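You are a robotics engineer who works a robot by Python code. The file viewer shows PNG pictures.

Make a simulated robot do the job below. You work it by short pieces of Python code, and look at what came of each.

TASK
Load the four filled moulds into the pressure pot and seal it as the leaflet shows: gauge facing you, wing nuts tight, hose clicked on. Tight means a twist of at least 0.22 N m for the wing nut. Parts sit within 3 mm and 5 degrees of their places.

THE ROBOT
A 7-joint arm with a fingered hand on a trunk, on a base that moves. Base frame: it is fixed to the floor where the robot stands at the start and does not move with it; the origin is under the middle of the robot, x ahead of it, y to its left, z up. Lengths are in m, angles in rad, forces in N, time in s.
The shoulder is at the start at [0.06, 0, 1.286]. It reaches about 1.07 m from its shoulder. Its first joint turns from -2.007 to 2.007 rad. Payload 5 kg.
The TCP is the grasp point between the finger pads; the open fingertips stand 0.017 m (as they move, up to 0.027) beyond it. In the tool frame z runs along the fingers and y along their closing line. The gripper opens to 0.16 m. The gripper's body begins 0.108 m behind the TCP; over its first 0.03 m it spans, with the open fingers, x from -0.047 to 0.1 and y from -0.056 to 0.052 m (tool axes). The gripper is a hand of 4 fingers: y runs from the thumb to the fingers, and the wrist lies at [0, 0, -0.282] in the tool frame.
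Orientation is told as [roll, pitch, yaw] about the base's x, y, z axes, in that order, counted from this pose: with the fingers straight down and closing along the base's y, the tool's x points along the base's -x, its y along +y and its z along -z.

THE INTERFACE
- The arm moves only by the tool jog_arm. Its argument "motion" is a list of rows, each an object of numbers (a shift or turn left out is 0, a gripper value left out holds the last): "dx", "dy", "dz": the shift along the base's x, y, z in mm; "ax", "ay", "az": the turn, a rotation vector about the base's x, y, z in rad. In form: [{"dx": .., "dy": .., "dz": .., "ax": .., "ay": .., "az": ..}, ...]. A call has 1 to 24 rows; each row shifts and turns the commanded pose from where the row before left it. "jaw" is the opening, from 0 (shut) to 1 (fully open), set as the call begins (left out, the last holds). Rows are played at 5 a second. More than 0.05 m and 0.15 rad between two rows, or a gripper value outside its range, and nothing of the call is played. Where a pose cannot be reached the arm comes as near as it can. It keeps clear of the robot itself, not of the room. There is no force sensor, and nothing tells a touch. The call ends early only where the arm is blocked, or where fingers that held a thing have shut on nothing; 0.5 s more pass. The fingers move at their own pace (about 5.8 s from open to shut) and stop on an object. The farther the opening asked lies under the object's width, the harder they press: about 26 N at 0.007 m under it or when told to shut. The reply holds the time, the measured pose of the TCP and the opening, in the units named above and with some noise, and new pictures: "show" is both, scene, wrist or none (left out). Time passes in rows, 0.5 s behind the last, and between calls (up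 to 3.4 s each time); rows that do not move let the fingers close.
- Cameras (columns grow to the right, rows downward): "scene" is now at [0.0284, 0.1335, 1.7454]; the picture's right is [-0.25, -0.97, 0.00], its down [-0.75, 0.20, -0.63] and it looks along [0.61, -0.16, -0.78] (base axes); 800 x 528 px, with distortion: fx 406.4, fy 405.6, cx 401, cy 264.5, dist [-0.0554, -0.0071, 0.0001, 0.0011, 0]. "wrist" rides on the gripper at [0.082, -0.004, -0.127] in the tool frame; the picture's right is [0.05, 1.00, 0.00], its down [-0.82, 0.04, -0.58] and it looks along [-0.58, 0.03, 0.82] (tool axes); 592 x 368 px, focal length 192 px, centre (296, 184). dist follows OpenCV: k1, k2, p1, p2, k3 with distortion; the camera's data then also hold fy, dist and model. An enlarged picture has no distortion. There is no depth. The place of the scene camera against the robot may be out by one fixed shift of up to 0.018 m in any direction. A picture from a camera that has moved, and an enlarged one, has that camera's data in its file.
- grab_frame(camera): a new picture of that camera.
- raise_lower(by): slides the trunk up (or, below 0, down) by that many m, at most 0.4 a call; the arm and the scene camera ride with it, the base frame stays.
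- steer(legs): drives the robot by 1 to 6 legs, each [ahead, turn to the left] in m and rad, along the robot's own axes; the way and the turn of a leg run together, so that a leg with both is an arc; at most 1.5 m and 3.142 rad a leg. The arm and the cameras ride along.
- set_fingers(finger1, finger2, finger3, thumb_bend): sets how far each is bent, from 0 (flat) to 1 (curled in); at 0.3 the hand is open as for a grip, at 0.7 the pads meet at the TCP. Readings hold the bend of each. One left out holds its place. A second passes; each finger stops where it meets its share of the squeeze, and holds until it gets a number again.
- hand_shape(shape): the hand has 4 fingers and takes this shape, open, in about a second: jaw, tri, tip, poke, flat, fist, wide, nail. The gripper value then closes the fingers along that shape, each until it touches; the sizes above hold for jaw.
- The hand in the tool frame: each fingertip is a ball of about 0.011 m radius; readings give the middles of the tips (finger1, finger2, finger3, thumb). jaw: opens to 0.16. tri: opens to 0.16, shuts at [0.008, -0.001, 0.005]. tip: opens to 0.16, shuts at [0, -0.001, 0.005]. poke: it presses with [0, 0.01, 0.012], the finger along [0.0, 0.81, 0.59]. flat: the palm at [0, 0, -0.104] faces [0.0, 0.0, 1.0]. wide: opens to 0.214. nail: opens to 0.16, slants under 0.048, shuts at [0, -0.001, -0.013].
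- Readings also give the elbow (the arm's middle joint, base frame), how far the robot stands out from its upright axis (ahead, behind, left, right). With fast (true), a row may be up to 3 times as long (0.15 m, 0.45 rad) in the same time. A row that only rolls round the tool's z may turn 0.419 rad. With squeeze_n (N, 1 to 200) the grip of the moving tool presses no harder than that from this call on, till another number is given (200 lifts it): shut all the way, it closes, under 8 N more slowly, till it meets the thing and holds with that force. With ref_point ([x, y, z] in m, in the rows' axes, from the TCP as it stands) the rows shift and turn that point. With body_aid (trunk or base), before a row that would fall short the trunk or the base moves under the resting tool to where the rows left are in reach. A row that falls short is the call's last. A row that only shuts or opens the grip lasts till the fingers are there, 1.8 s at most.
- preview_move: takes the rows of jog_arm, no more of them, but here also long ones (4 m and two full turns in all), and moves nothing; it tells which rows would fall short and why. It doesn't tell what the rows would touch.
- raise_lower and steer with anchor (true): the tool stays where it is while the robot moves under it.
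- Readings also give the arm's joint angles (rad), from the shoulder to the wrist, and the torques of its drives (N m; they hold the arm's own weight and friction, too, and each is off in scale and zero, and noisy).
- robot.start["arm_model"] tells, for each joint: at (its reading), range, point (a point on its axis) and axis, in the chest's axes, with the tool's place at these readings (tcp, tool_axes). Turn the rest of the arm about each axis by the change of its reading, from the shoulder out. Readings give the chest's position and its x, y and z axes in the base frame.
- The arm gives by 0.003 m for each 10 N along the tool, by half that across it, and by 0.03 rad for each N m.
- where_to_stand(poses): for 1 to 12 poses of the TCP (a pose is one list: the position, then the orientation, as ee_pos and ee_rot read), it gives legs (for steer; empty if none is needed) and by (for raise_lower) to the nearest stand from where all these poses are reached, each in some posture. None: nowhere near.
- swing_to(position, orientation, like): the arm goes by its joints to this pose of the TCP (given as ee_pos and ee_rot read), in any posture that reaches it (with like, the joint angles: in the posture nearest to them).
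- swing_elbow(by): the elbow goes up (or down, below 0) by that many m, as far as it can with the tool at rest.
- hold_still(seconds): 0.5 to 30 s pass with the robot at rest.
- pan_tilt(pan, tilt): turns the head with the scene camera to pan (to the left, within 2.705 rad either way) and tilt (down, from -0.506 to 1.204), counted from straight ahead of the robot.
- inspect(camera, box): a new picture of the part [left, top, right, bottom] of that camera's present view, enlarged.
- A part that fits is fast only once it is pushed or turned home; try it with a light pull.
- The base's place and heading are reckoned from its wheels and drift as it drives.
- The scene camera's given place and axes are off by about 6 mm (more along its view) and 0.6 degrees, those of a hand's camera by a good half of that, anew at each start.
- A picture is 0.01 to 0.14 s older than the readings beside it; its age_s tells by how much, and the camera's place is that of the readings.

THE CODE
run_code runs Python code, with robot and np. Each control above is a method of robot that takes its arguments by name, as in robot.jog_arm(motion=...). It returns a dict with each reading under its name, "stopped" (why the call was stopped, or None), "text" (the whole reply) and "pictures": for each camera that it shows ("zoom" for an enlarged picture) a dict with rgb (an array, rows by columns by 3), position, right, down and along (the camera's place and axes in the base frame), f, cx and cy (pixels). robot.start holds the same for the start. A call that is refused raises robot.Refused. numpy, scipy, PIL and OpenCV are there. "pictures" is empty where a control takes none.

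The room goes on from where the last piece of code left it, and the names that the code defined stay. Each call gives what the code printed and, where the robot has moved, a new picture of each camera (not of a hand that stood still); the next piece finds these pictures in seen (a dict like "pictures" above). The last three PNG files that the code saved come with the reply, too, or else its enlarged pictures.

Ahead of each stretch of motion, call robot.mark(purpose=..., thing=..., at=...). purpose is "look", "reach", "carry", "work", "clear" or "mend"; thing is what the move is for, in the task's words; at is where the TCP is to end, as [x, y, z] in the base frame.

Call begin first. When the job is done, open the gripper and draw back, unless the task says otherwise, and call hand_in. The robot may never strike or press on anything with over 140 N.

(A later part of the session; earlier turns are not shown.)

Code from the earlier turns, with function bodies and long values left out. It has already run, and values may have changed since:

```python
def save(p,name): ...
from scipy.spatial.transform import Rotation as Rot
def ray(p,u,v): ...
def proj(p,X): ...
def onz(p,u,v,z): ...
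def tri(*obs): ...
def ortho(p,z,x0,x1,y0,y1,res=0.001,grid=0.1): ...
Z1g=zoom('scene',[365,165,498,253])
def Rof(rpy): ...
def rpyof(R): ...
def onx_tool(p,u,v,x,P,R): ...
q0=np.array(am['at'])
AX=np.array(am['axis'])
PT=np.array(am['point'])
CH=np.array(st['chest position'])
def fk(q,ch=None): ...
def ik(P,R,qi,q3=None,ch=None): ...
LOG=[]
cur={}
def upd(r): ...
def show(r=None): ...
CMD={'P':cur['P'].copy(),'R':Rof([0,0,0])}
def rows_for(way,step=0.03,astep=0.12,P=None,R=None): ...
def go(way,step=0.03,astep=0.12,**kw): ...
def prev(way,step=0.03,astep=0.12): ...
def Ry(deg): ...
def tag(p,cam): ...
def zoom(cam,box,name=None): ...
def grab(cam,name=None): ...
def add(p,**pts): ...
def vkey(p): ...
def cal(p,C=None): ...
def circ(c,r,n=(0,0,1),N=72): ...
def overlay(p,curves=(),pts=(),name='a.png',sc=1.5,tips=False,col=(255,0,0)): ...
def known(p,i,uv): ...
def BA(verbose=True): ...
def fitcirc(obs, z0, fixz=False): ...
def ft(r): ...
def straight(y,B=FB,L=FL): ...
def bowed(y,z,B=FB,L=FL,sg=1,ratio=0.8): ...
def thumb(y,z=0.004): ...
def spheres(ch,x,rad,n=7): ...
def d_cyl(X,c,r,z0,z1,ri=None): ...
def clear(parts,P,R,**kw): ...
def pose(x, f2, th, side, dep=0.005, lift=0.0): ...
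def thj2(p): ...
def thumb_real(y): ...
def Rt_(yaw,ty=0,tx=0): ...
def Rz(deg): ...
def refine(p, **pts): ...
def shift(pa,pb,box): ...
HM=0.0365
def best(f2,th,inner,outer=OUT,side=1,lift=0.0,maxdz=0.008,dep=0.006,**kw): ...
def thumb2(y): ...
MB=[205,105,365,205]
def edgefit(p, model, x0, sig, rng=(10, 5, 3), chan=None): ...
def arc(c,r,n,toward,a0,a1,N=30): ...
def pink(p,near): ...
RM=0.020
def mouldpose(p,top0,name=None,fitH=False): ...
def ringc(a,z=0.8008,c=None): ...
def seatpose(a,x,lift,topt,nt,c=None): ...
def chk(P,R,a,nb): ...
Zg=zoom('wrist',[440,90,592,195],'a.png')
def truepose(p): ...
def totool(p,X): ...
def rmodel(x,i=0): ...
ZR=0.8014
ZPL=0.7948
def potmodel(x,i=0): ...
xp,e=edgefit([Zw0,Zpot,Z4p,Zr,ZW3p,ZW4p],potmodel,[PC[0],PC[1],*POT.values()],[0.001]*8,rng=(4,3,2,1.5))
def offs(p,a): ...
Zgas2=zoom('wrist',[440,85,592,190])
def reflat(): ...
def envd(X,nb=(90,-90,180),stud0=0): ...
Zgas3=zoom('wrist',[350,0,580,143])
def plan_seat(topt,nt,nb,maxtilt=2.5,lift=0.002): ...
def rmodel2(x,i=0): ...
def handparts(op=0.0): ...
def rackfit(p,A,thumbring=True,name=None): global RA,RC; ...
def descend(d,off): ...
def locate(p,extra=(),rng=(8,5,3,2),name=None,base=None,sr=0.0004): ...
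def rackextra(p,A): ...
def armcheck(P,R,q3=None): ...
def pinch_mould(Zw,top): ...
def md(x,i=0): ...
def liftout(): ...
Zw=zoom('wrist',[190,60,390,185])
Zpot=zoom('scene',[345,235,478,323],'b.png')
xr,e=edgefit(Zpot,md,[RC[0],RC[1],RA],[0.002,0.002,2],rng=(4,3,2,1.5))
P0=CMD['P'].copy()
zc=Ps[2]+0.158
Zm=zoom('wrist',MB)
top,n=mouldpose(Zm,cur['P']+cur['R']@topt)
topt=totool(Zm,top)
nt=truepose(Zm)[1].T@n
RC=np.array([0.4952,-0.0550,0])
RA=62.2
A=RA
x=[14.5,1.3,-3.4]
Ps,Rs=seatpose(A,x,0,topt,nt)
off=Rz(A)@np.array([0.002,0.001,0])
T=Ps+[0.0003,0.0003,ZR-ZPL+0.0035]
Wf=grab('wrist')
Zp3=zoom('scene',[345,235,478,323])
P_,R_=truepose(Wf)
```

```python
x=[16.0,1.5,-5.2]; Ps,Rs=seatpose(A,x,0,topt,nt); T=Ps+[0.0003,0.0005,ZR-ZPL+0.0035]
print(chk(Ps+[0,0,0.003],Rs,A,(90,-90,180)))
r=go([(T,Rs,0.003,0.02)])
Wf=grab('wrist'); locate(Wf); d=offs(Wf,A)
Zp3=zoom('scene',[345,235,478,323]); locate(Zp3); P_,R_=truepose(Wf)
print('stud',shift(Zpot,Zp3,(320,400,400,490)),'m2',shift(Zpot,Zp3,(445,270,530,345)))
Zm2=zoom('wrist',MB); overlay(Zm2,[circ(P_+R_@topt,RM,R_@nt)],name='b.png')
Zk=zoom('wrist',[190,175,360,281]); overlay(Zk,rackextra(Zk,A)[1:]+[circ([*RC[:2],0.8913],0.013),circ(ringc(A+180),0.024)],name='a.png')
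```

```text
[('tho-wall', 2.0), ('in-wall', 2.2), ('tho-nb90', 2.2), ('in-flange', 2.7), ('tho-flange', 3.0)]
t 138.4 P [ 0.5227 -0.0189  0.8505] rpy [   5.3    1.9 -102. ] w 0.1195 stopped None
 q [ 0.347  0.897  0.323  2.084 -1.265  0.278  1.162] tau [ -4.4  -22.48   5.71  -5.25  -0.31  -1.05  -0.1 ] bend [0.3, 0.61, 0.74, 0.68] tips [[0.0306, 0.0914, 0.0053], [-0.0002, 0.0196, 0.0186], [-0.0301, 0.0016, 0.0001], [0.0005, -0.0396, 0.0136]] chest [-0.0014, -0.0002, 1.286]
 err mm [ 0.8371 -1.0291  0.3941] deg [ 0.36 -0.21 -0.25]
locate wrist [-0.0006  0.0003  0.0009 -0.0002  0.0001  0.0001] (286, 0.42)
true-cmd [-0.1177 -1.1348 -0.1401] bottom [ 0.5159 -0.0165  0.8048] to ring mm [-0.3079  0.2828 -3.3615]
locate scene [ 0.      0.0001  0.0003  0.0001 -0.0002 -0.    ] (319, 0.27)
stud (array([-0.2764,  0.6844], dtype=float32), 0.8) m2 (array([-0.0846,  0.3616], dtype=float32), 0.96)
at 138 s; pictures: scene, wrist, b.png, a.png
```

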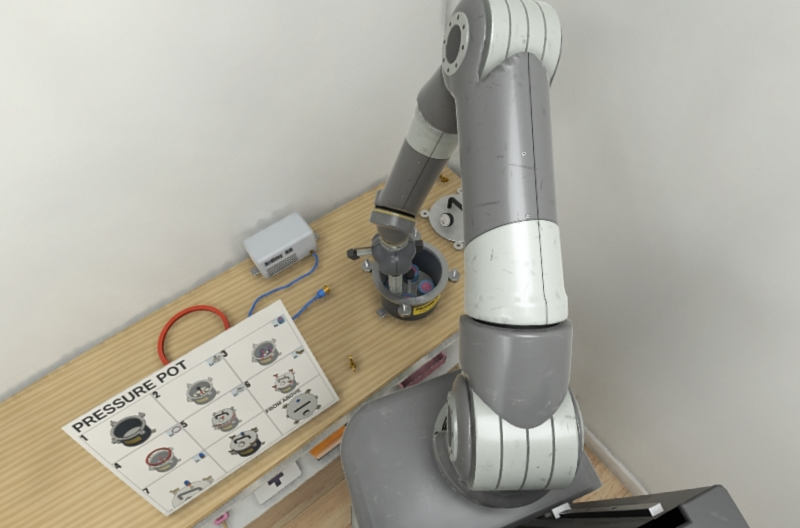

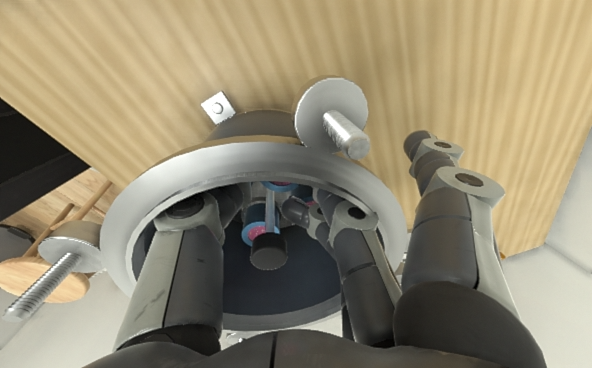

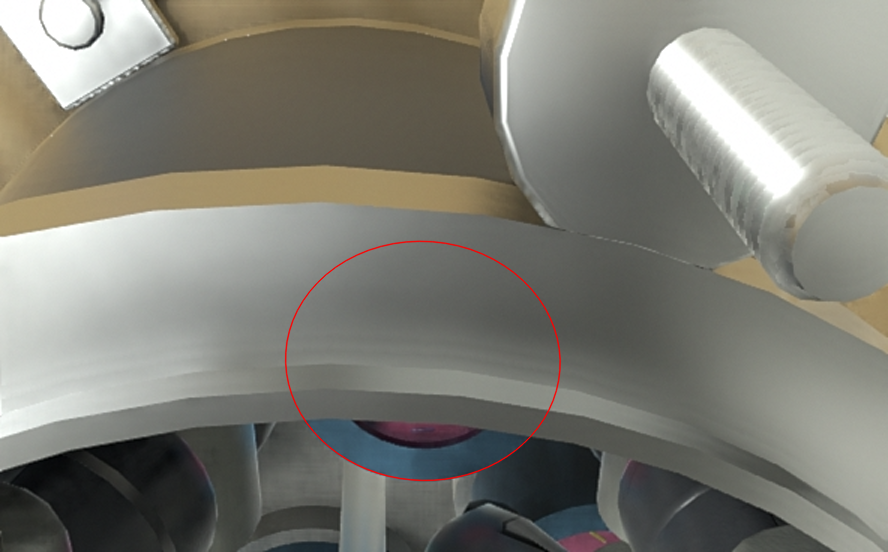

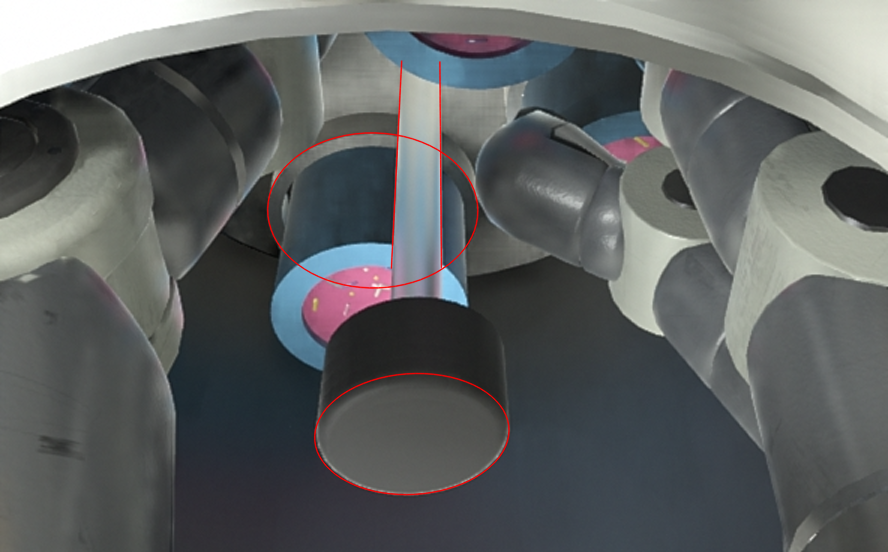

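```python
def frames(q):
    Rm=np.eye(3); t=np.zeros(3); pts=[];axs=[];Rs=[]
    for i in range(7):
        pts.append(Rm@PT[i]+t+CH); axs.append(Rm@AX[i])
        Ri=Rot.from_rotvec(AX[i]/np.linalg.norm(AX[i])*(q[i]-q0[i])).as_matrix(); t=Rm@(PT[i]-Ri@PT[i])+t; Rm=Rm@Ri; Rs.append(Rm)
    return np.array(pts),np.array(axs),Rs
def greg(q,j):
    pts,axs,Rs=frames(q); g=np.array([0,0,9.81]); row=[1.0]
    for i in range(j,7): row+= [axs[j]@np.cross(Rs[i][:,k],g) for k in range(3)]
    return np.array(row)
def gfit(L):
    global GW
    GW=[]
    for j in range(7):
        Am=np.array([greg(l['q'],j) for l in L]); b=np.array([l['joint torques'][j] for l in L]); lam=np.r_[0,np.full(Am.shape[1]-1,0.3 if j<4 else 2.0)]
        w=np.linalg.solve(Am.T@Am+np.diag(lam**2+1e-9),Am.T@b); GW.append(w); print(j,round(np.std(Am@w-b),3),end='; ')
    print()
def resid(l=None):
    l=cur if l is None else l; return np.array([l['joint torques'][j]-greg(l['q'],j)@GW[j] for j in range(7)])
def force(l=None,at=(0,0,0)):
    l=cur if l is None else l; pts,axs,_=frames(l['q']); X=l['P']+l['R']@np.array(at); J=np.cross(axs,X-pts); w=1/np.array([0.45,0.5,0.45,0.4,0.1,0.1,0.05])
    e=resid(l); F=np.linalg.lstsq(J*w[:,None],-e*w,rcond=None)[0]; return F.round(1),round(float(np.linalg.norm((J@F+e)*w)),1)
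gfit([l for l in LOG if l['clock']<135])
for l in LOG[-3:]:
    print(resid(l).round(2))
    for at in ((0,0.045,-0.06),(0,-0.065,-0.055),(-0.03,0.058,-0.05),(0.03,0.055,-0.06),(0,0,0.02)): print('  ',at,force(l,at))
print(cur['R'])
```

```text
0 0.359; 1 0.381; 2 0.315; 3 0.296; 4 0.08; 5 0.082; 6 0.041; 
[-0.2  -0.4  -0.24  0.18 -0.07 -0.03 -0.  ]
   (0, 0.045, -0.06) (array([ 0. ,  0. , -0.4]), 1.3)
   (0, -0.065, -0.055) (array([-0.1,  0.2,  0. ]), 1.3)
   (-0.03, 0.058, -0.05) (array([-0. ,  0. , -0.4]), 1.3)
   (0.03, 0.055, -0.06) (array([ 0.2,  0. , -0.6]), 1.3)
   (0, 0, 0.02) (array([-0.1,  0.2, -0.2]), 1.3)
[-1.46 -1.12  1.68 -2.49 -0.32 -1.07 -0.07]
   (0, 0.045, -0.06) (array([-5.4, -2.1,  1. ]), 1.8)
   (0, -0.065, -0.055) (array([-5.9, -1. ,  3.1]), 6.0)
   (-0.03, 0.058, -0.05) (array([-4.1, -1.6, -0.1]), 4.3)
   (0.03, 0.055, -0.06) (array([-5.6, -2.6,  1. ]), 1.3)
   (0, 0, 0.02) (array([-4.5, -1.8,  1.1]), 2.1)
[-1.48 -0.2   1.04 -1.54 -0.23 -0.78 -0.01]
   (0, 0.045, -0.06) (array([-4. , -1.8,  2.1]), 2.5)
   (0, -0.065, -0.055) (array([-4.1, -1.2,  3.9]), 4.4)
   (-0.03, 0.058, -0.05) (array([-2.8, -1.4,  1.2]), 4.0)
   (0.03, 0.055, -0.06) (array([-4.4, -2.3,  2.3]), 1.9)
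   (0, 0, 0.02) (array([-3.3, -1.7,  2.3]), 1.9)
[[ 0.2085  0.9731  0.0977]
 [ 0.9775 -0.2108  0.0128]
 [ 0.033   0.0928 -0.9951]]
at 138 s; pictures: none, as the robot has not moved
```

```python
x=[17.5,2.6,-5.2]; Ps,Rs=seatpose(A,x,0,topt,nt); T=Ps+[-0.0006,0.0003,ZR-ZPL+0.0025]
print(chk(Ps+[0,0,0.003],Rs,A,(90,-90,180)))
r=go([(T,Rs,0.003,0.02)]); print(force())
Wf=grab('wrist'); locate(Wf); d=offs(Wf,A); P_,R_=truepose(Wf)
Zm2=zoom('wrist',MB); overlay(Zm2,[circ(P_+R_@topt,RM,R_@nt)],name='b.png')
```

```text
[('tho-nb90', 0.7), ('in-wall', 1.5), ('in-flange', 2.0), ('f2-wall', 4.1), ('th-nb90', 4.3)]
t 139.3 P [ 0.5223 -0.0183  0.8495] rpy [   5.4    2.5 -100.2] w 0.1194 stopped None
 q [ 0.372  0.902  0.337  2.086 -1.267  0.271  1.121] tau [ -3.63 -23.14   5.52  -4.14  -0.18  -0.72  -0.06] bend [0.3, 0.61, 0.74, 0.68] tips [[0.0306, 0.0914, 0.0053], [0.0003, 0.0197, 0.0177], [-0.0301, 0.0016, 0.0001], [0.0005, -0.0396, 0.0136]] chest [-0.0013, 0.0, 1.2859]
 err mm [1.4389 0.4685 0.4189] deg [-0.12 -0.22  0.08]
(array([-1.1, -1.1, -1.2]), 1.4)
locate wrist [-0.0003  0.      0.0008 -0.0015  0.0002  0.0001] (273, 0.36)
true-cmd [0.1949 0.2022 0.6281] bottom [ 0.5154 -0.0158  0.8045] to ring mm [ 0.2775 -0.4738 -3.1101]
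at 139 s; pictures: scene, wrist, b.png
```

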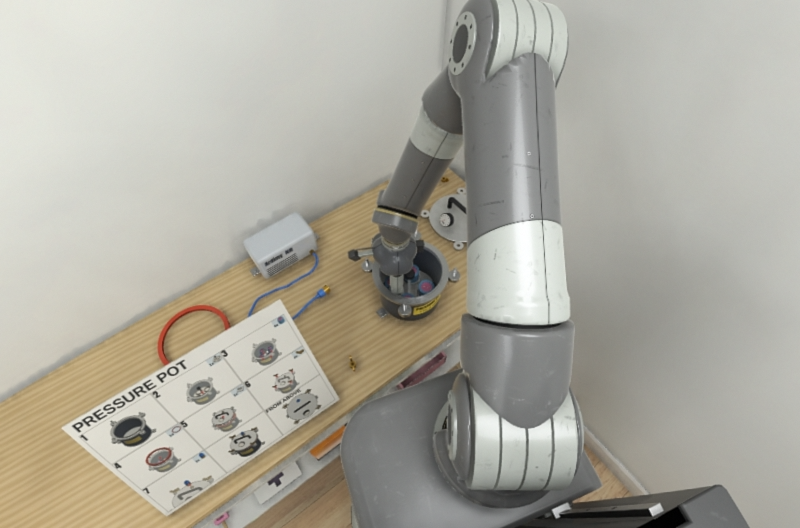

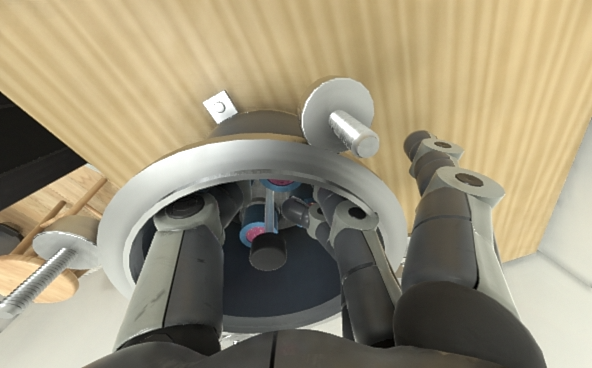

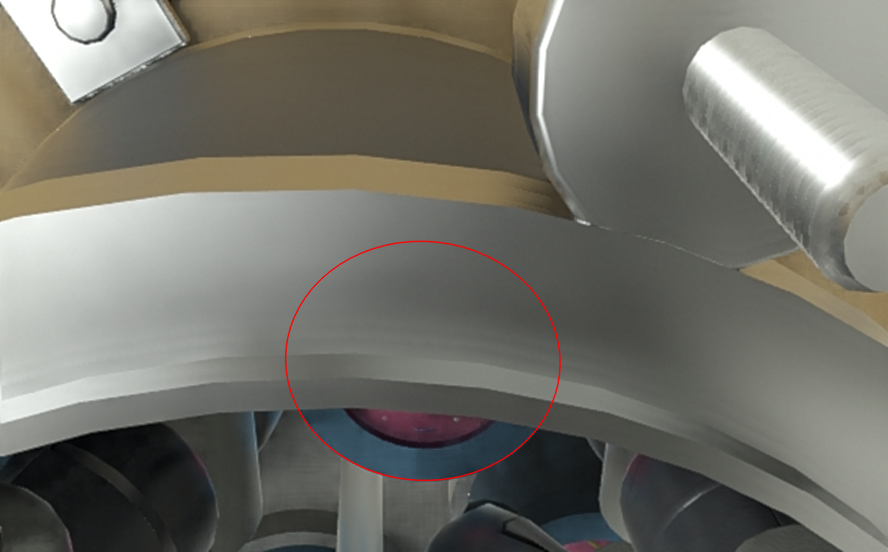

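```python
P0=CMD['P']+[0.0005,-0.0002,0]
r=go([(P0+[0,0,-0.001],None),(P0+[0,0,-0.0062],None,0.0018)]); print(force())
Wf=grab('wrist'); locate(Wf); d=offs(Wf,A); P_,R_=truepose(Wf)
Zm2=zoom('wrist',MB); overlay(Zm2,[circ(P_+R_@topt,RM,R_@nt)],name='b.png')
```

```text
t 140.3 P [ 0.5214 -0.0192  0.8451] rpy [   5.4    2.8 -100.3] w 0.1194 stopped None
 q [ 0.361  0.913  0.321  2.08  -1.274  0.251  1.138] tau [ -2.81 -20.8    3.37  -3.47  -0.25   0.01  -0.1 ] bend [0.3, 0.61, 0.74, 0.68] tips [[0.0306, 0.0914, 0.0053], [0.0011, 0.019, 0.0179], [-0.0301, 0.0016, 0.0001], [0.0005, -0.0396, 0.0136]] chest [-0.0016, 0.0002, 1.286]
 err mm [ 0.0389 -0.2315  2.2189] deg [ 0.17 -0.22  0.02]
(array([-0.6,  1.3,  4.7]), 1.7)
locate wrist [ 0.0001 -0.0006  0.0007 -0.     -0.      0.0002] (245, 0.27)
true-cmd [ 0.101  -0.2389  1.5656] bottom [ 0.5158 -0.0162  0.7993] to ring mm [-0.1472 -0.0271  2.1424]
at 140 s; pictures: scene, wrist, b.png
```

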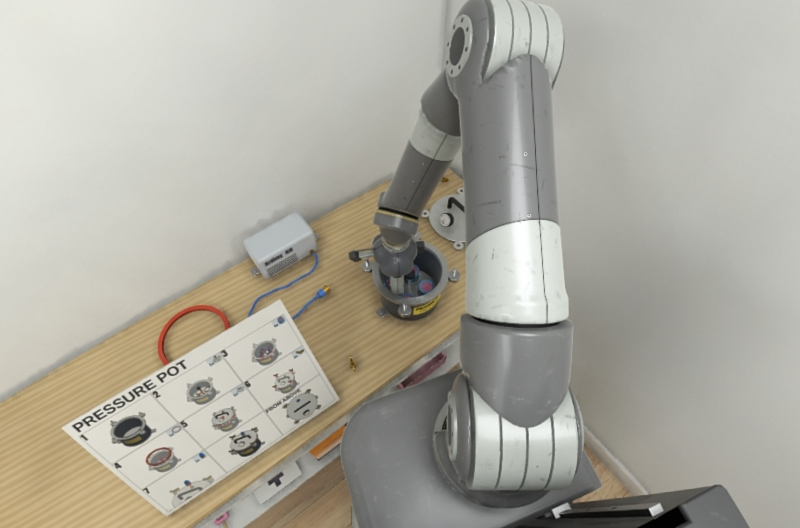

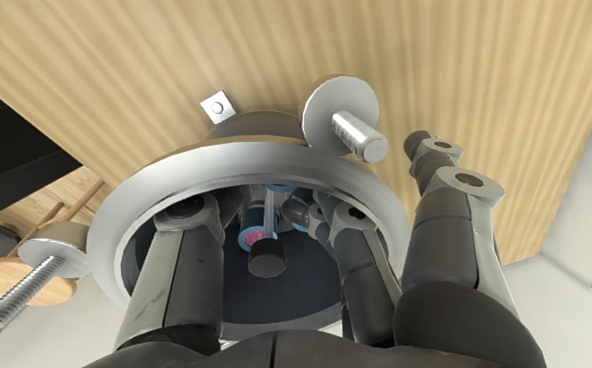

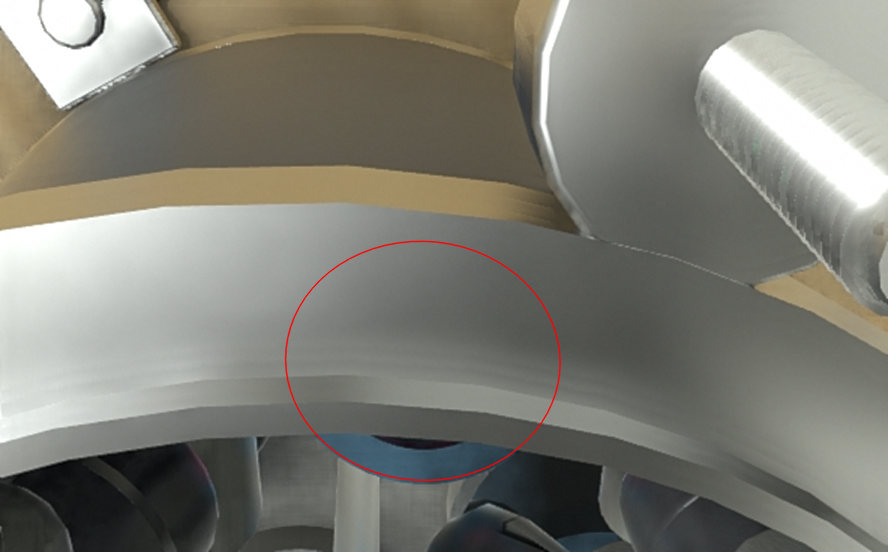

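```python
r=go([(CMD['P']+[-0.0013,-0.0009,0],None,0.0008)],squeeze_n=1.5); print(force())
Wf=grab('wrist'); locate(Wf); d=offs(Wf,A); P_,R_=truepose(Wf)
Zm2=zoom('wrist',MB); overlay(Zm2,[circ(P_+R_@topt,RM,R_@nt)],name='b.png')
Zp3=zoom('scene',[345,235,478,323]); locate(Zp3)
print('stud',shift(Zpot,Zp3,(320,400,400,490)),'m2',shift(Zpot,Zp3,(445,270,530,345)))
overlay(Zp3,[circ(P_+R_@topt,RM,R_@nt),circ(ringc(A),0.024)],name='a.png')
```

```text
t 141.0 P [ 0.5203 -0.0187  0.8438] rpy [   5.3    2.8 -100.1] w 0.1195 stopped None
 q [ 0.36   0.913  0.319  2.08  -1.274  0.255  1.136] tau [ -2.78 -21.95   3.53  -2.82  -0.12   0.06  -0.11] bend [0.3, 0.6, 0.74, 0.68] tips [[0.0306, 0.0914, 0.0053], [-0.0006, 0.02, 0.0189], [-0.0301, 0.0016, 0.0001], [0.0005, -0.0396, 0.0136]] chest [-0.0012, 0.0002, 1.2859]
 err mm [0.2389 1.1685 0.9189] deg [ 0.18 -0.16  0.2 ]
(array([1.1, 1. , 0.6]), 1.4)
locate wrist [ 0.0005  0.0006 -0.0004 -0.      0.0001  0.0001] (239, 0.29)
true-cmd [0.514  0.4624 0.7571] bottom [ 0.5148 -0.0165  0.7985] to ring mm [0.824  0.2637 2.9462]
locate scene [ 0.0002  0.      0.0002  0.0001 -0.0001  0.    ] (315, 0.24)
stud (array([0.252 , 0.7949], dtype=float32), 0.82) m2 (array([1.9355, 0.1307], dtype=float32), 0.95)
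at 141 s; pictures: scene, wrist, b.png, a.png
```

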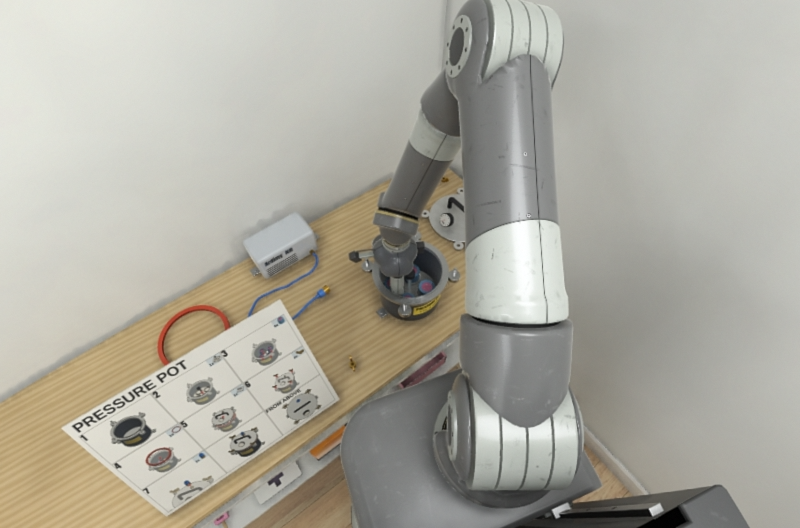

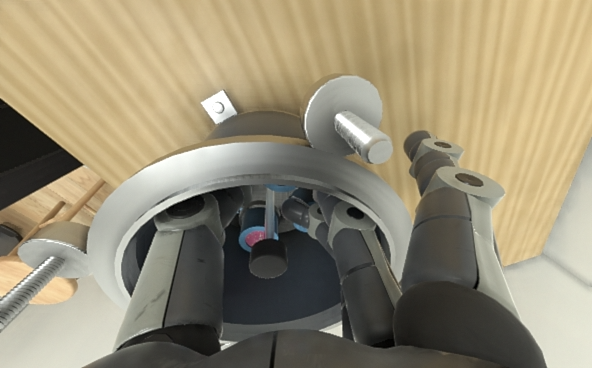

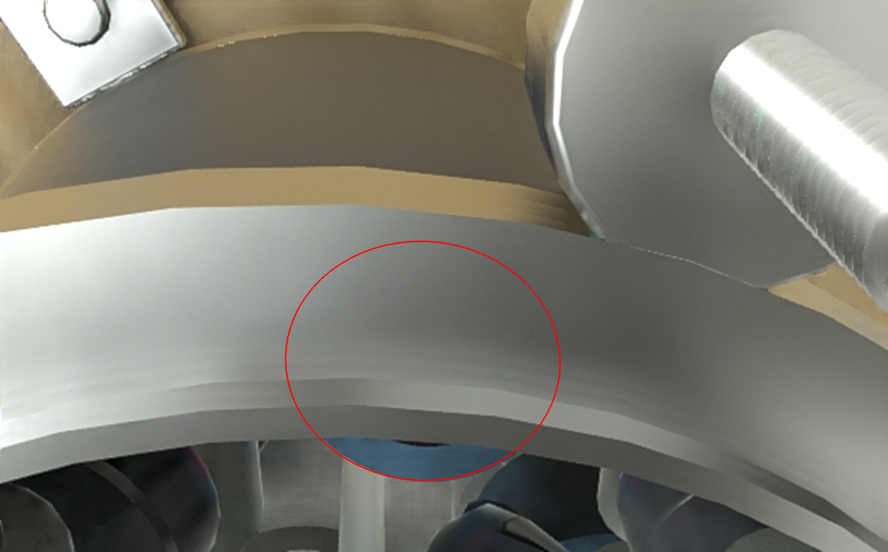

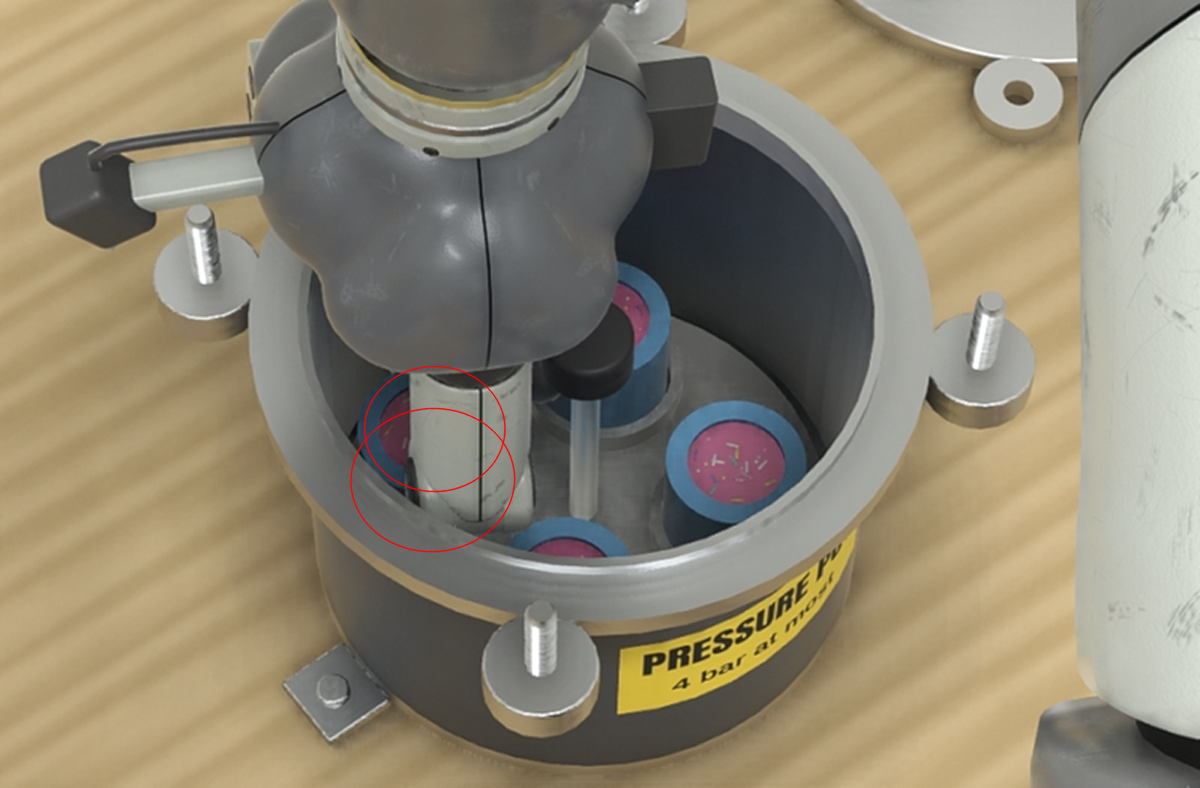

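```python
r=go([(CMD['P']+[0.0,-0.0006,-0.0027],None,0.0014)]); F=force(); print(F)
assert F[0][2]<7
robot.mark(purpose='clear',thing='mould',at=(CMD['P']+[0,0,0.135]).tolist())
ft(robot.set_fingers(thumb_bend=0.3))
assert cur['fingertips'][1][1]-cur['fingertips'][3][1]>0.063
P0=CMD['P'].copy(); ex=CMD['R'][:,0]*[1,1,0]; ey=CMD['R'][:,1]*[1,1,0]
r=go([(P0+0.0012*ey+[0,0,0.004],None),(P0+0.001*ex+0.0015*ey+[0,0,0.017],None,0.014),(P0+0.004*ex+[0,0,0.032],None,0.016),(P0+0.004*ex+[0,0,0.075],None,0.025),(P0+0.004*ex+[0,0,0.14],None,0.033)])
Zw=zoom('wrist',[170,70,370,195],'a.png'); Wf=grab('wrist'); locate(Wf)
```

```text
t 141.8 P [ 0.521  -0.0195  0.8411] rpy [   5.2    2.6 -100.3] w 0.1193 stopped None
 q [ 0.363  0.927  0.321  2.073 -1.302  0.255  1.157] tau [ -2.7  -21.63   3.83  -2.51  -0.16  -0.04  -0.11] bend [0.3, 0.61, 0.74, 0.68] tips [[0.0306, 0.0914, 0.0053], [0.0006, 0.0196, 0.0184], [-0.0301, 0.0016, 0.0001], [0.0005, -0.0396, 0.0136]] chest [0.0006, 0.0007, 1.2873]
 err mm [0.9389 0.9685 0.9189] deg [-0.01  0.05  0.03]
(array([1. , 0.6, 1.5]), 1.6)
143.1 fingers 0.1261 [0.3, 0.6, 0.74, 0.67] [[0.0306, 0.0914, 0.0053], [-0.0004, 0.0203, 0.018], [-0.0301, 0.0016, 0.0001], [-0.0006, -0.0475, 0.0143]] None
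t 145.3 P [ 0.522  -0.0186  0.9774] rpy [   5.3    2.6 -100.3] w 0.1418 stopped None
 q [ 0.667  0.665  0.696  2.166 -1.019  0.569  0.724] tau [ -2.41 -18.17   6.88  -5.57   0.01  -0.28  -0.15] bend [0.3, 0.6, 0.74, 0.66] tips [[0.0306, 0.0914, 0.0053], [0.0003, 0.0207, 0.0176], [-0.0301, 0.0016, 0.0001], [0.0, -0.0634, 0.014]] chest [0.0007, -0.0001, 1.285]
 err mm [ 1.2244 -2.0629 -2.7811] deg [-0.03 -0.07  0.03]
locate wrist [-0.0011 -0.0002  0.0008 -0.0001  0.      0.0001] (332, 0.27)
at 145 s; pictures: scene, wrist, a.png
```

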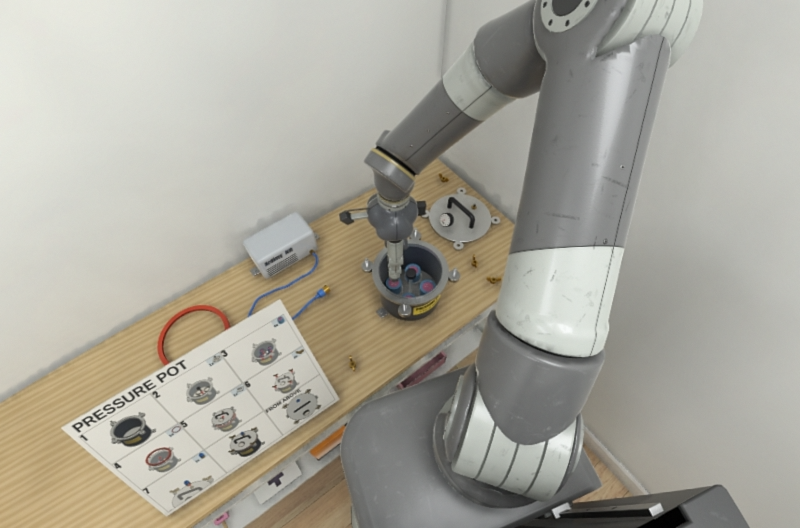

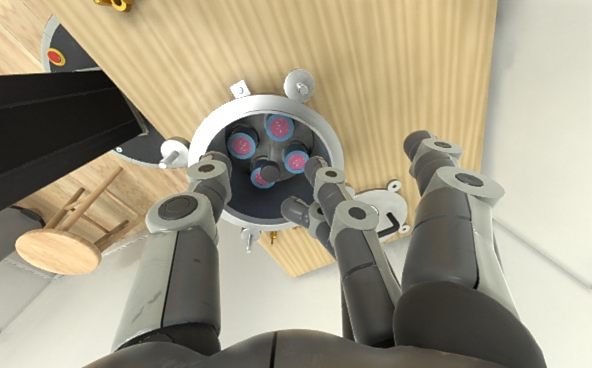

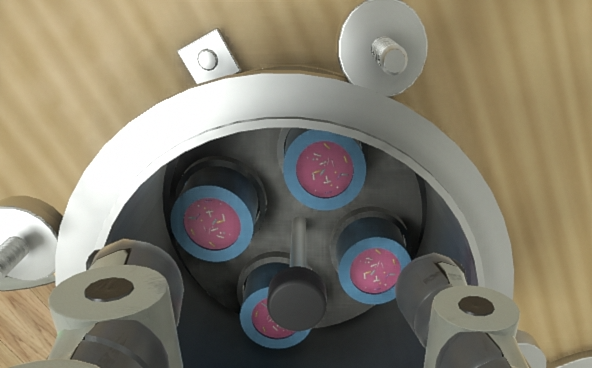

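```python
Zp3=zoom('scene',[345,235,478,323]); locate(Zp3); Zw=zoom('wrist',[190,100,350,200])
def tops(Zw,Zs):
    out=[]
    for k in range(4):
        c0=ringc(RA+90*k,ZPL+HM)
        x,e=edgefit([Zw,Zs],lambda x,i=0:[circ(x[:3],RM,N=60)],c0,[0.003]*3,rng=(8,6,4,2)); out.append(x); print(k,x,e,'from nominal mm',(x-ringc(62.7+90*k,ZPL+HM,xp))*1000)
    return np.array(out)
T4=tops(Zw,Zp3); print(T4.mean(0),xp[:2])
cv=[circ(c,RM) for c in T4]+[circ([*xp[:2],0.8913],0.013)]
overlay(Zw,cv,name='a.png',sc=2); overlay(Zp3,cv,name='b.png')
```

```text
locate scene [-0.0001  0.0001  0.0004  0.0001 -0.0001  0.    ] (355, 0.24)
0 [ 0.5162 -0.0152  0.8269] (48, 0.82) from nominal mm [ 1.4398  2.3026 -4.4426]
1 [ 0.4554 -0.0379  0.8312] (86, 0.27) from nominal mm [-0.37   -1.5462 -0.1465]
2 [ 0.4744 -0.0967  0.8317] (96, 0.3) from nominal mm [-0.1678 -1.3665  0.4495]
3 [ 0.5327 -0.0783  0.8316] (101, 0.3) from nominal mm [-0.8482 -1.8374  0.2864]
[ 0.4947 -0.057   0.8303] [ 0.4947 -0.0564]
at 145 s; pictures: a.png, b.png
```

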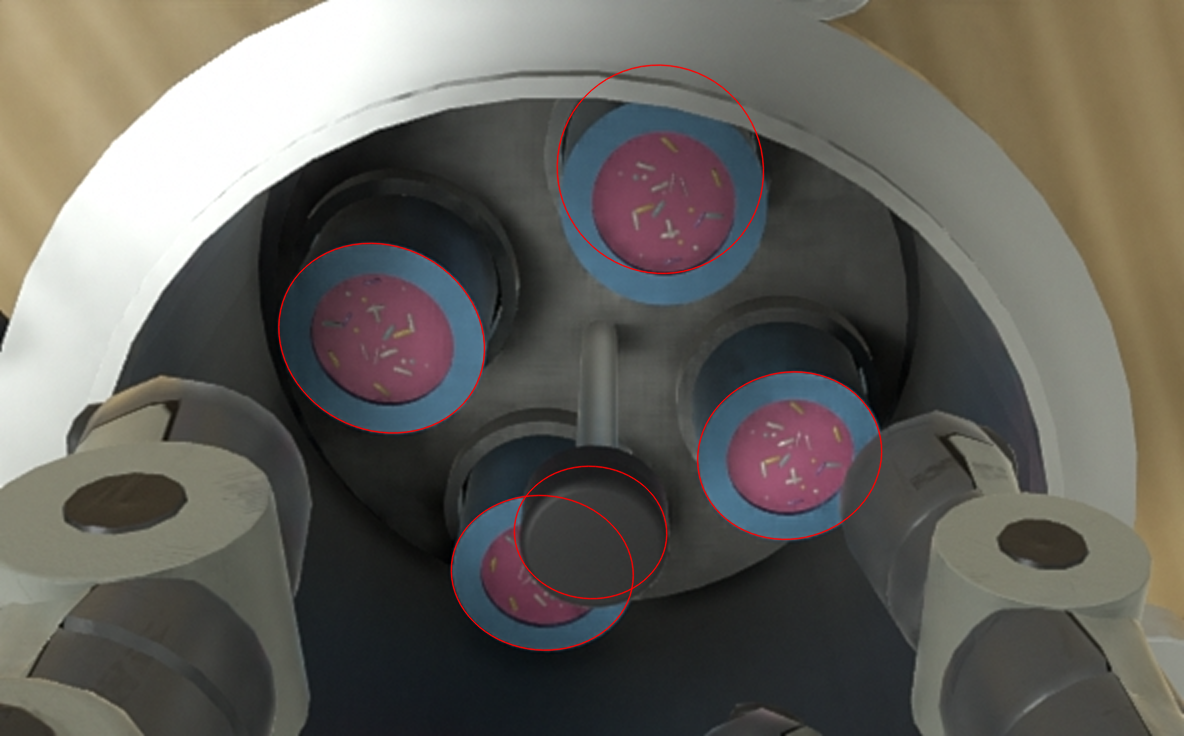

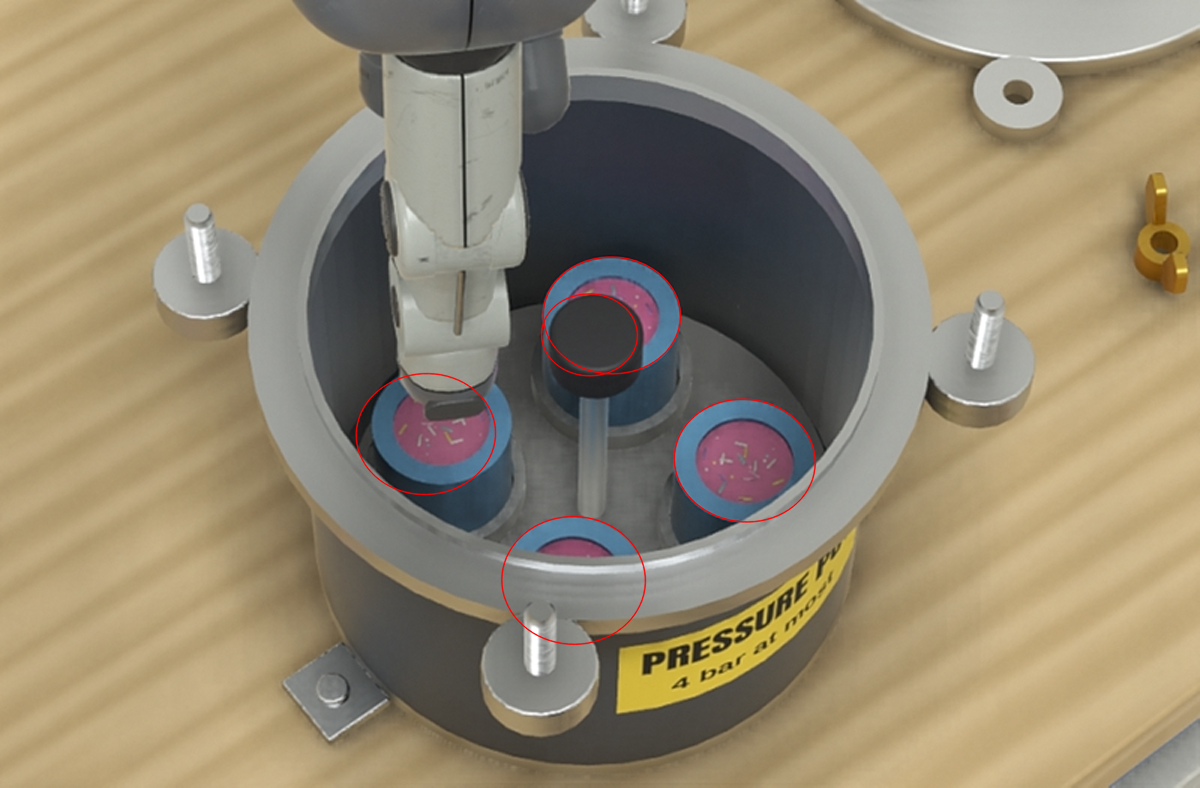

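```python
RC=np.array([0.4942,-0.058,0]); RA=62.5
x,e=edgefit([Zw,Zp3],lambda x,i=0:[circ(x[:3],RM,[x[3],x[4],1],N=60)],[*ringc(RA,ZPL+HM),0,0],[0.003]*3+[0.1,0.1],rng=(5,4,2)); print(x,e,(x[:3]-ringc(62.7,ZPL+HM,xp))*1000,np.degrees(x[3:]))
Zgs=zoom('scene',[130,290,263,378])
o,_=fitcirc([(Zg,[(252,290),(300,338),(586,90),(520,44),(450,283)])],0.79,True); print(o)
def gm(x,i=0): return [circ([x[0],x[1],x[2]],x[3],N=120),circ([x[0],x[1],x[2]],x[4],N=120)]
overlay(Zgas3,gm([*o[:3],o[3],o[3]-0.011]),name='a.png',sc=2); overlay(Zgs,gm([*o[:3],o[3],o[3]-0.011]),name='b.png');overlay(Zgas2,gm([*o[:3],o[3],o[3]-0.011]),name='c.png',sc=2)
```

```text
[ 0.5157 -0.02    0.8314 -0.0285  0.0358] (97, 0.25) [ 0.9699 -2.5293  0.1063] [-1.6332  2.0534]
[0.5585 0.5006 0.79   0.0913]
at 145 s; pictures: a.png, b.png, c.png
```

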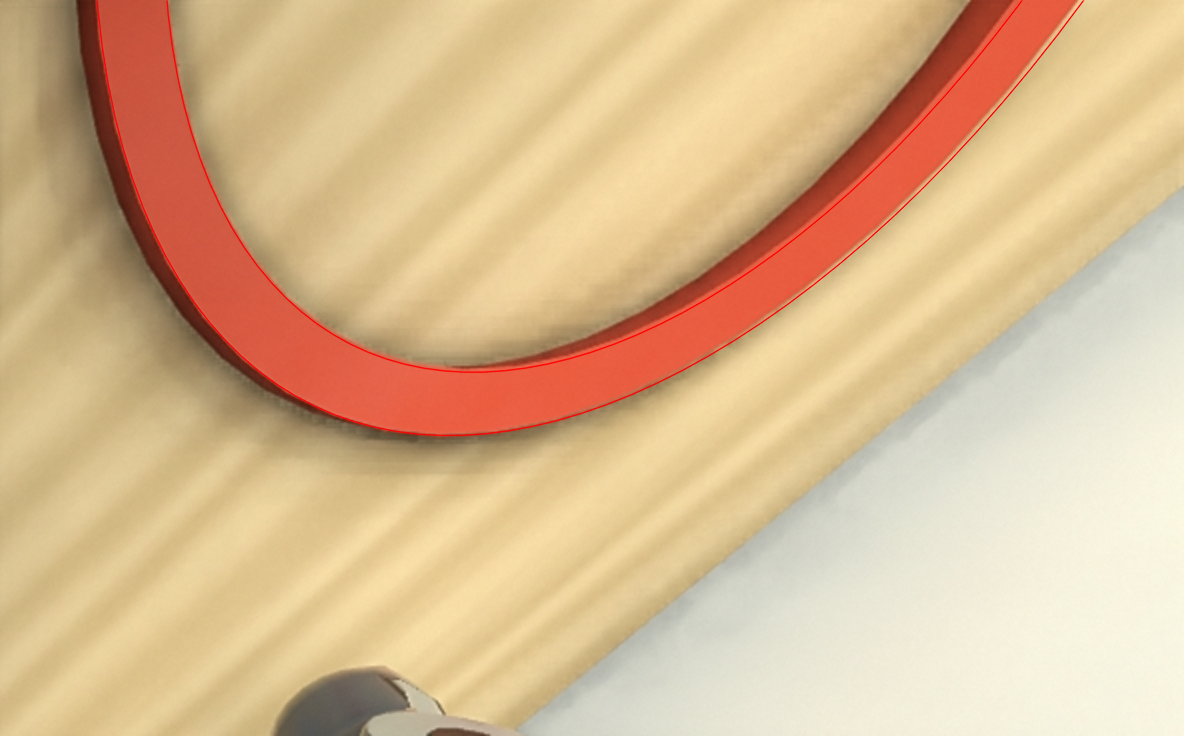

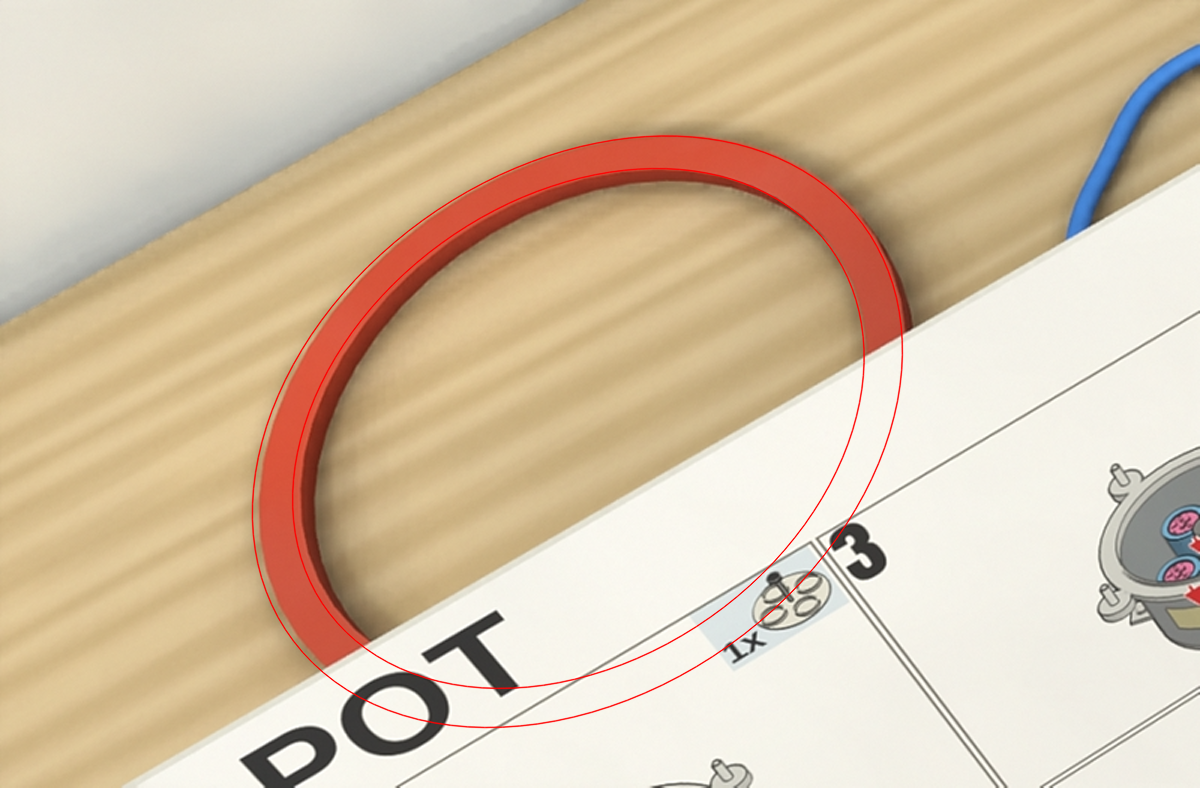

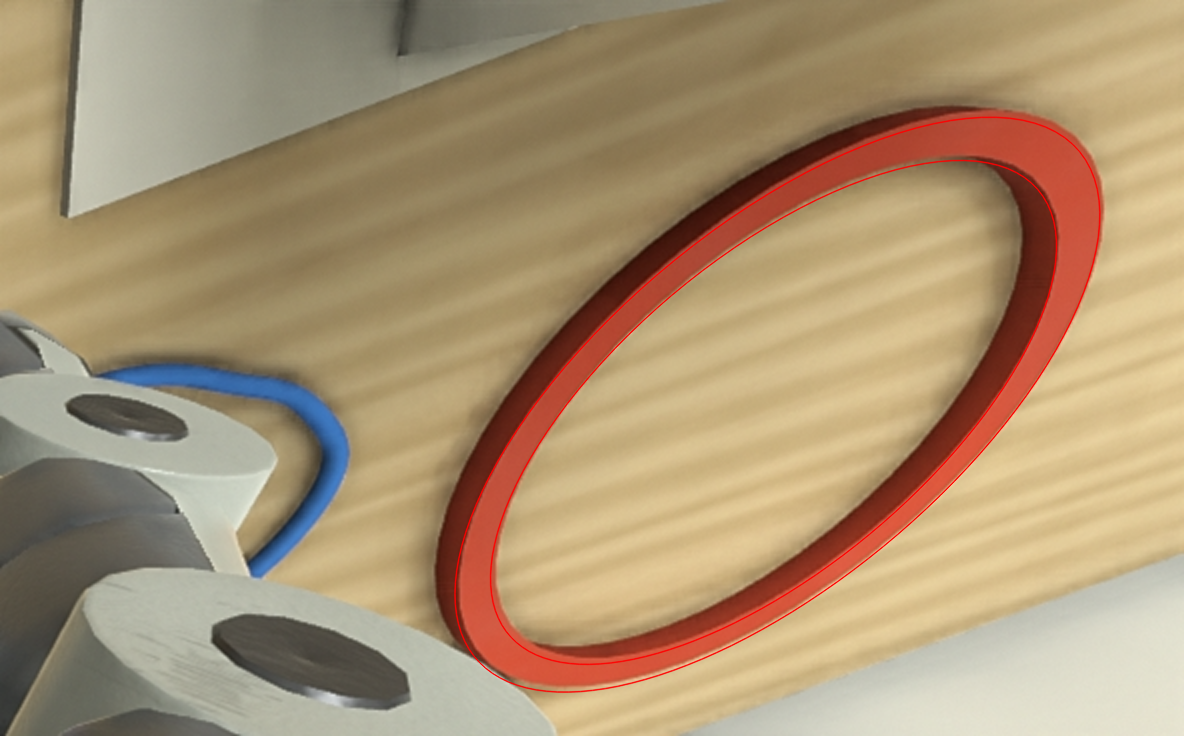

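```python
def md3(x,i=0):
    c=np.array([x[0],x[1],0]); p=(Zw,Zp3)[i]; L=[]
    if i==0:
        for a,ab in ((0,(60,120)),(90,(-110,20)),(270,(-50,100)),(180,(-5,100))): L.append(arc(ringc(x[2]+a,ZR,c),0.024,[0,0,1],cal(p)['position']-c,*ab))
        L.append(arc(c+[0,0,ZPL],0.072,[0,0,1],cal(p)['position']-c,70,140)); L.append(arc(c+[0,0,ZPL],0.072,[0,0,1],cal(p)['position']-c,185,220)); L.append(arc(c+[0,0,ZPL],0.072,[0,0,1],cal(p)['position']-c,255,290))
    else:
        for a,ab in ((0,(10,90)),(270,(-5,90))): L.append(arc(ringc(x[2]+a,ZR,c),0.024,[0,0,1],cal(p)['position']-c,*ab))
    return L
xr,e=edgefit([Zw,Zp3],md3,[RC[0],RC[1],RA],[0.002,0.002,2],rng=(3,2,1.5)); print(xr,e,(xr[:2]-xp[:2])*1000); overlay(Zw,md3(xr),name='a.png',sc=2)
T4[0]=x[:3]
for k in range(4): print(k,(T4[k]-ringc(xr[2]+90*k,ZPL+HM,xr))*1000)
GP=[Zgas3,Zgs,Zgas2,Zg,Z1g]
def gm(x,i=0):
    tw=cal(GP[i])['position']-np.array([x[0],x[1],0])
    return [circ([x[0],x[1],x[2]],x[3],N=100),circ([x[0],x[1],x[2]],x[4],N=100),arc(np.array([x[0],x[1],x[2]-x[5]]),x[3],[0,0,1],tw,-60,60),arc(np.array([x[0],x[1],x[2]-x[5]]),x[4],[0,0,1],tw,110,250)]
xg,e=edgefit(GP,gm,[0.558,0.4995,0.7905,0.0905,0.0795,0.007],[0.002]*6,rng=(4,3,2)); print(xg,e)
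```

```text
[ 0.4946 -0.0584 61.566 ] (205, 0.45) [-0.0694 -2.0054]
0 [ 0.2729 -0.1187  0.1063]
1 [-0.7059 -0.3072 -0.1465]
2 [0.6679 0.2337 0.4495]
3 [-0.3736  0.9344  0.2864]
[0.5581 0.4992 0.7899 0.0911 0.0796 0.0078] (804, 0.62)
at 145 s; pictures: a.png
```

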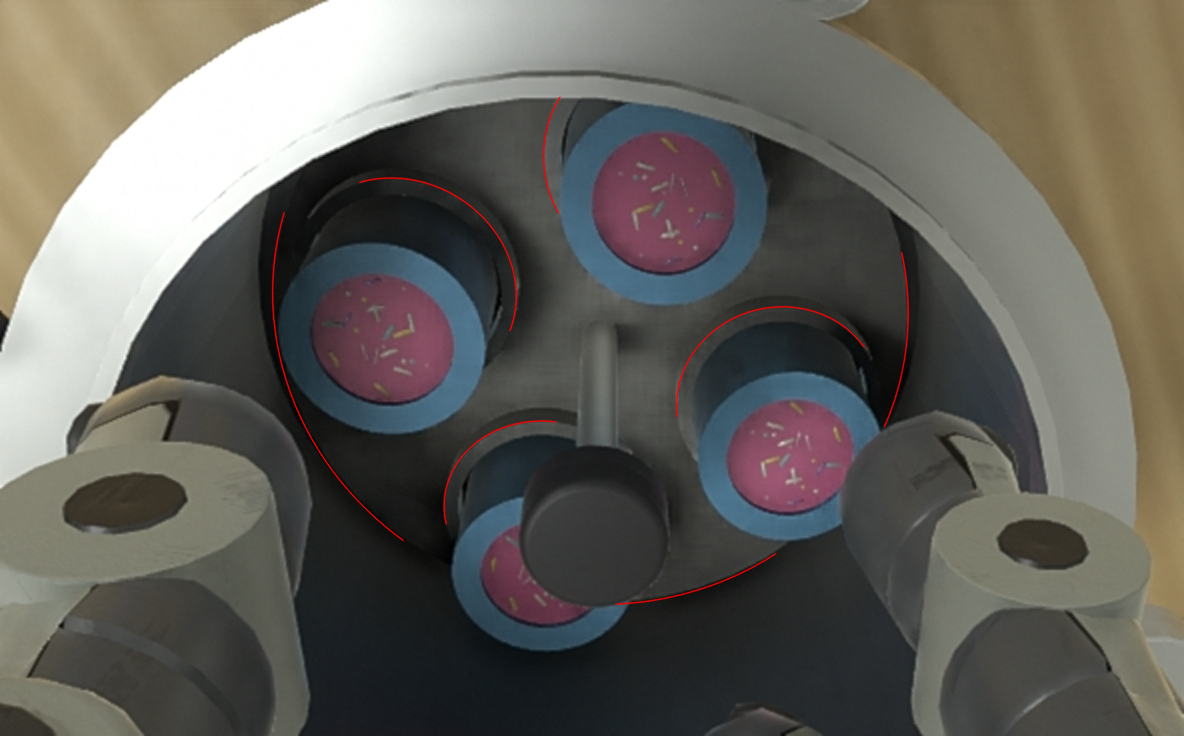

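```python
GY=17.7; ud=np.array([np.cos(np.radians(GY-90)),np.sin(np.radians(GY-90)),0]); GC=np.array([xg[0],xg[1],0]); RG=(xg[3]+xg[4])/2
Pp=GC+ud*RG; print(Pp); armcheck(Pp+[0,0,0.79],Ry(GY),0.7)
robot.mark(purpose='reach',thing='gasket',at=[Pp[0],Pp[1],0.787])
ft(robot.hand_shape(shape='nail'))
r=go([((0.585,0.12,0.985),Ry(-55),0.03,0.145),((0.60,0.28,0.965),Ry(-10),0.03,0.145),(Pp+[0.003,-0.02,0.895],Ry(12),0.028),(Pp+[0,0,0.835],Ry(GY),0.016)],jaw=0.14,squeeze_n=200)
```

```text
[0.584  0.4179 0.    ]
ik [-0.31  1.45  0.7   1.12 -1.25  1.04 -1.01] 0.0 elbow [0.4225 0.1402 1.3018] lat 0.025 wrist lat 0.25 fwd 0.673
146.2 nail 0.16 [0.07, 0.31, 0.06, 0.31] [[0.0304, 0.119, -0.0103], [0.0002, 0.0867, 0.0078], [-0.0299, 0.1201, -0.0103], [0.0001, -0.091, 0.005]] None
t 150.9 P [0.584  0.4186 0.8347] rpy [ 0.2  0.  17.5] w 0.0218 stopped None
 q [-0.241  1.398  0.806  1.187 -1.347  1.129 -0.995] tau [ -2.35 -29.82  10.64  -4.6   -0.02  -0.2   -0.05] bend [0.01, 0.7, 0.01, 0.55] tips [[0.0301, 0.1247, -0.0155], [-0.0003, 0.0223, -0.0121], [-0.0297, 0.1248, -0.0145], [-0.0004, -0.0241, -0.014]] chest [0.0005, 0.0002, 1.2849]
 err mm [-0.0429  0.746  -0.3   ] deg [ 0.22  0.07 -0.17]
at 151 s; pictures: scene, wrist
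```

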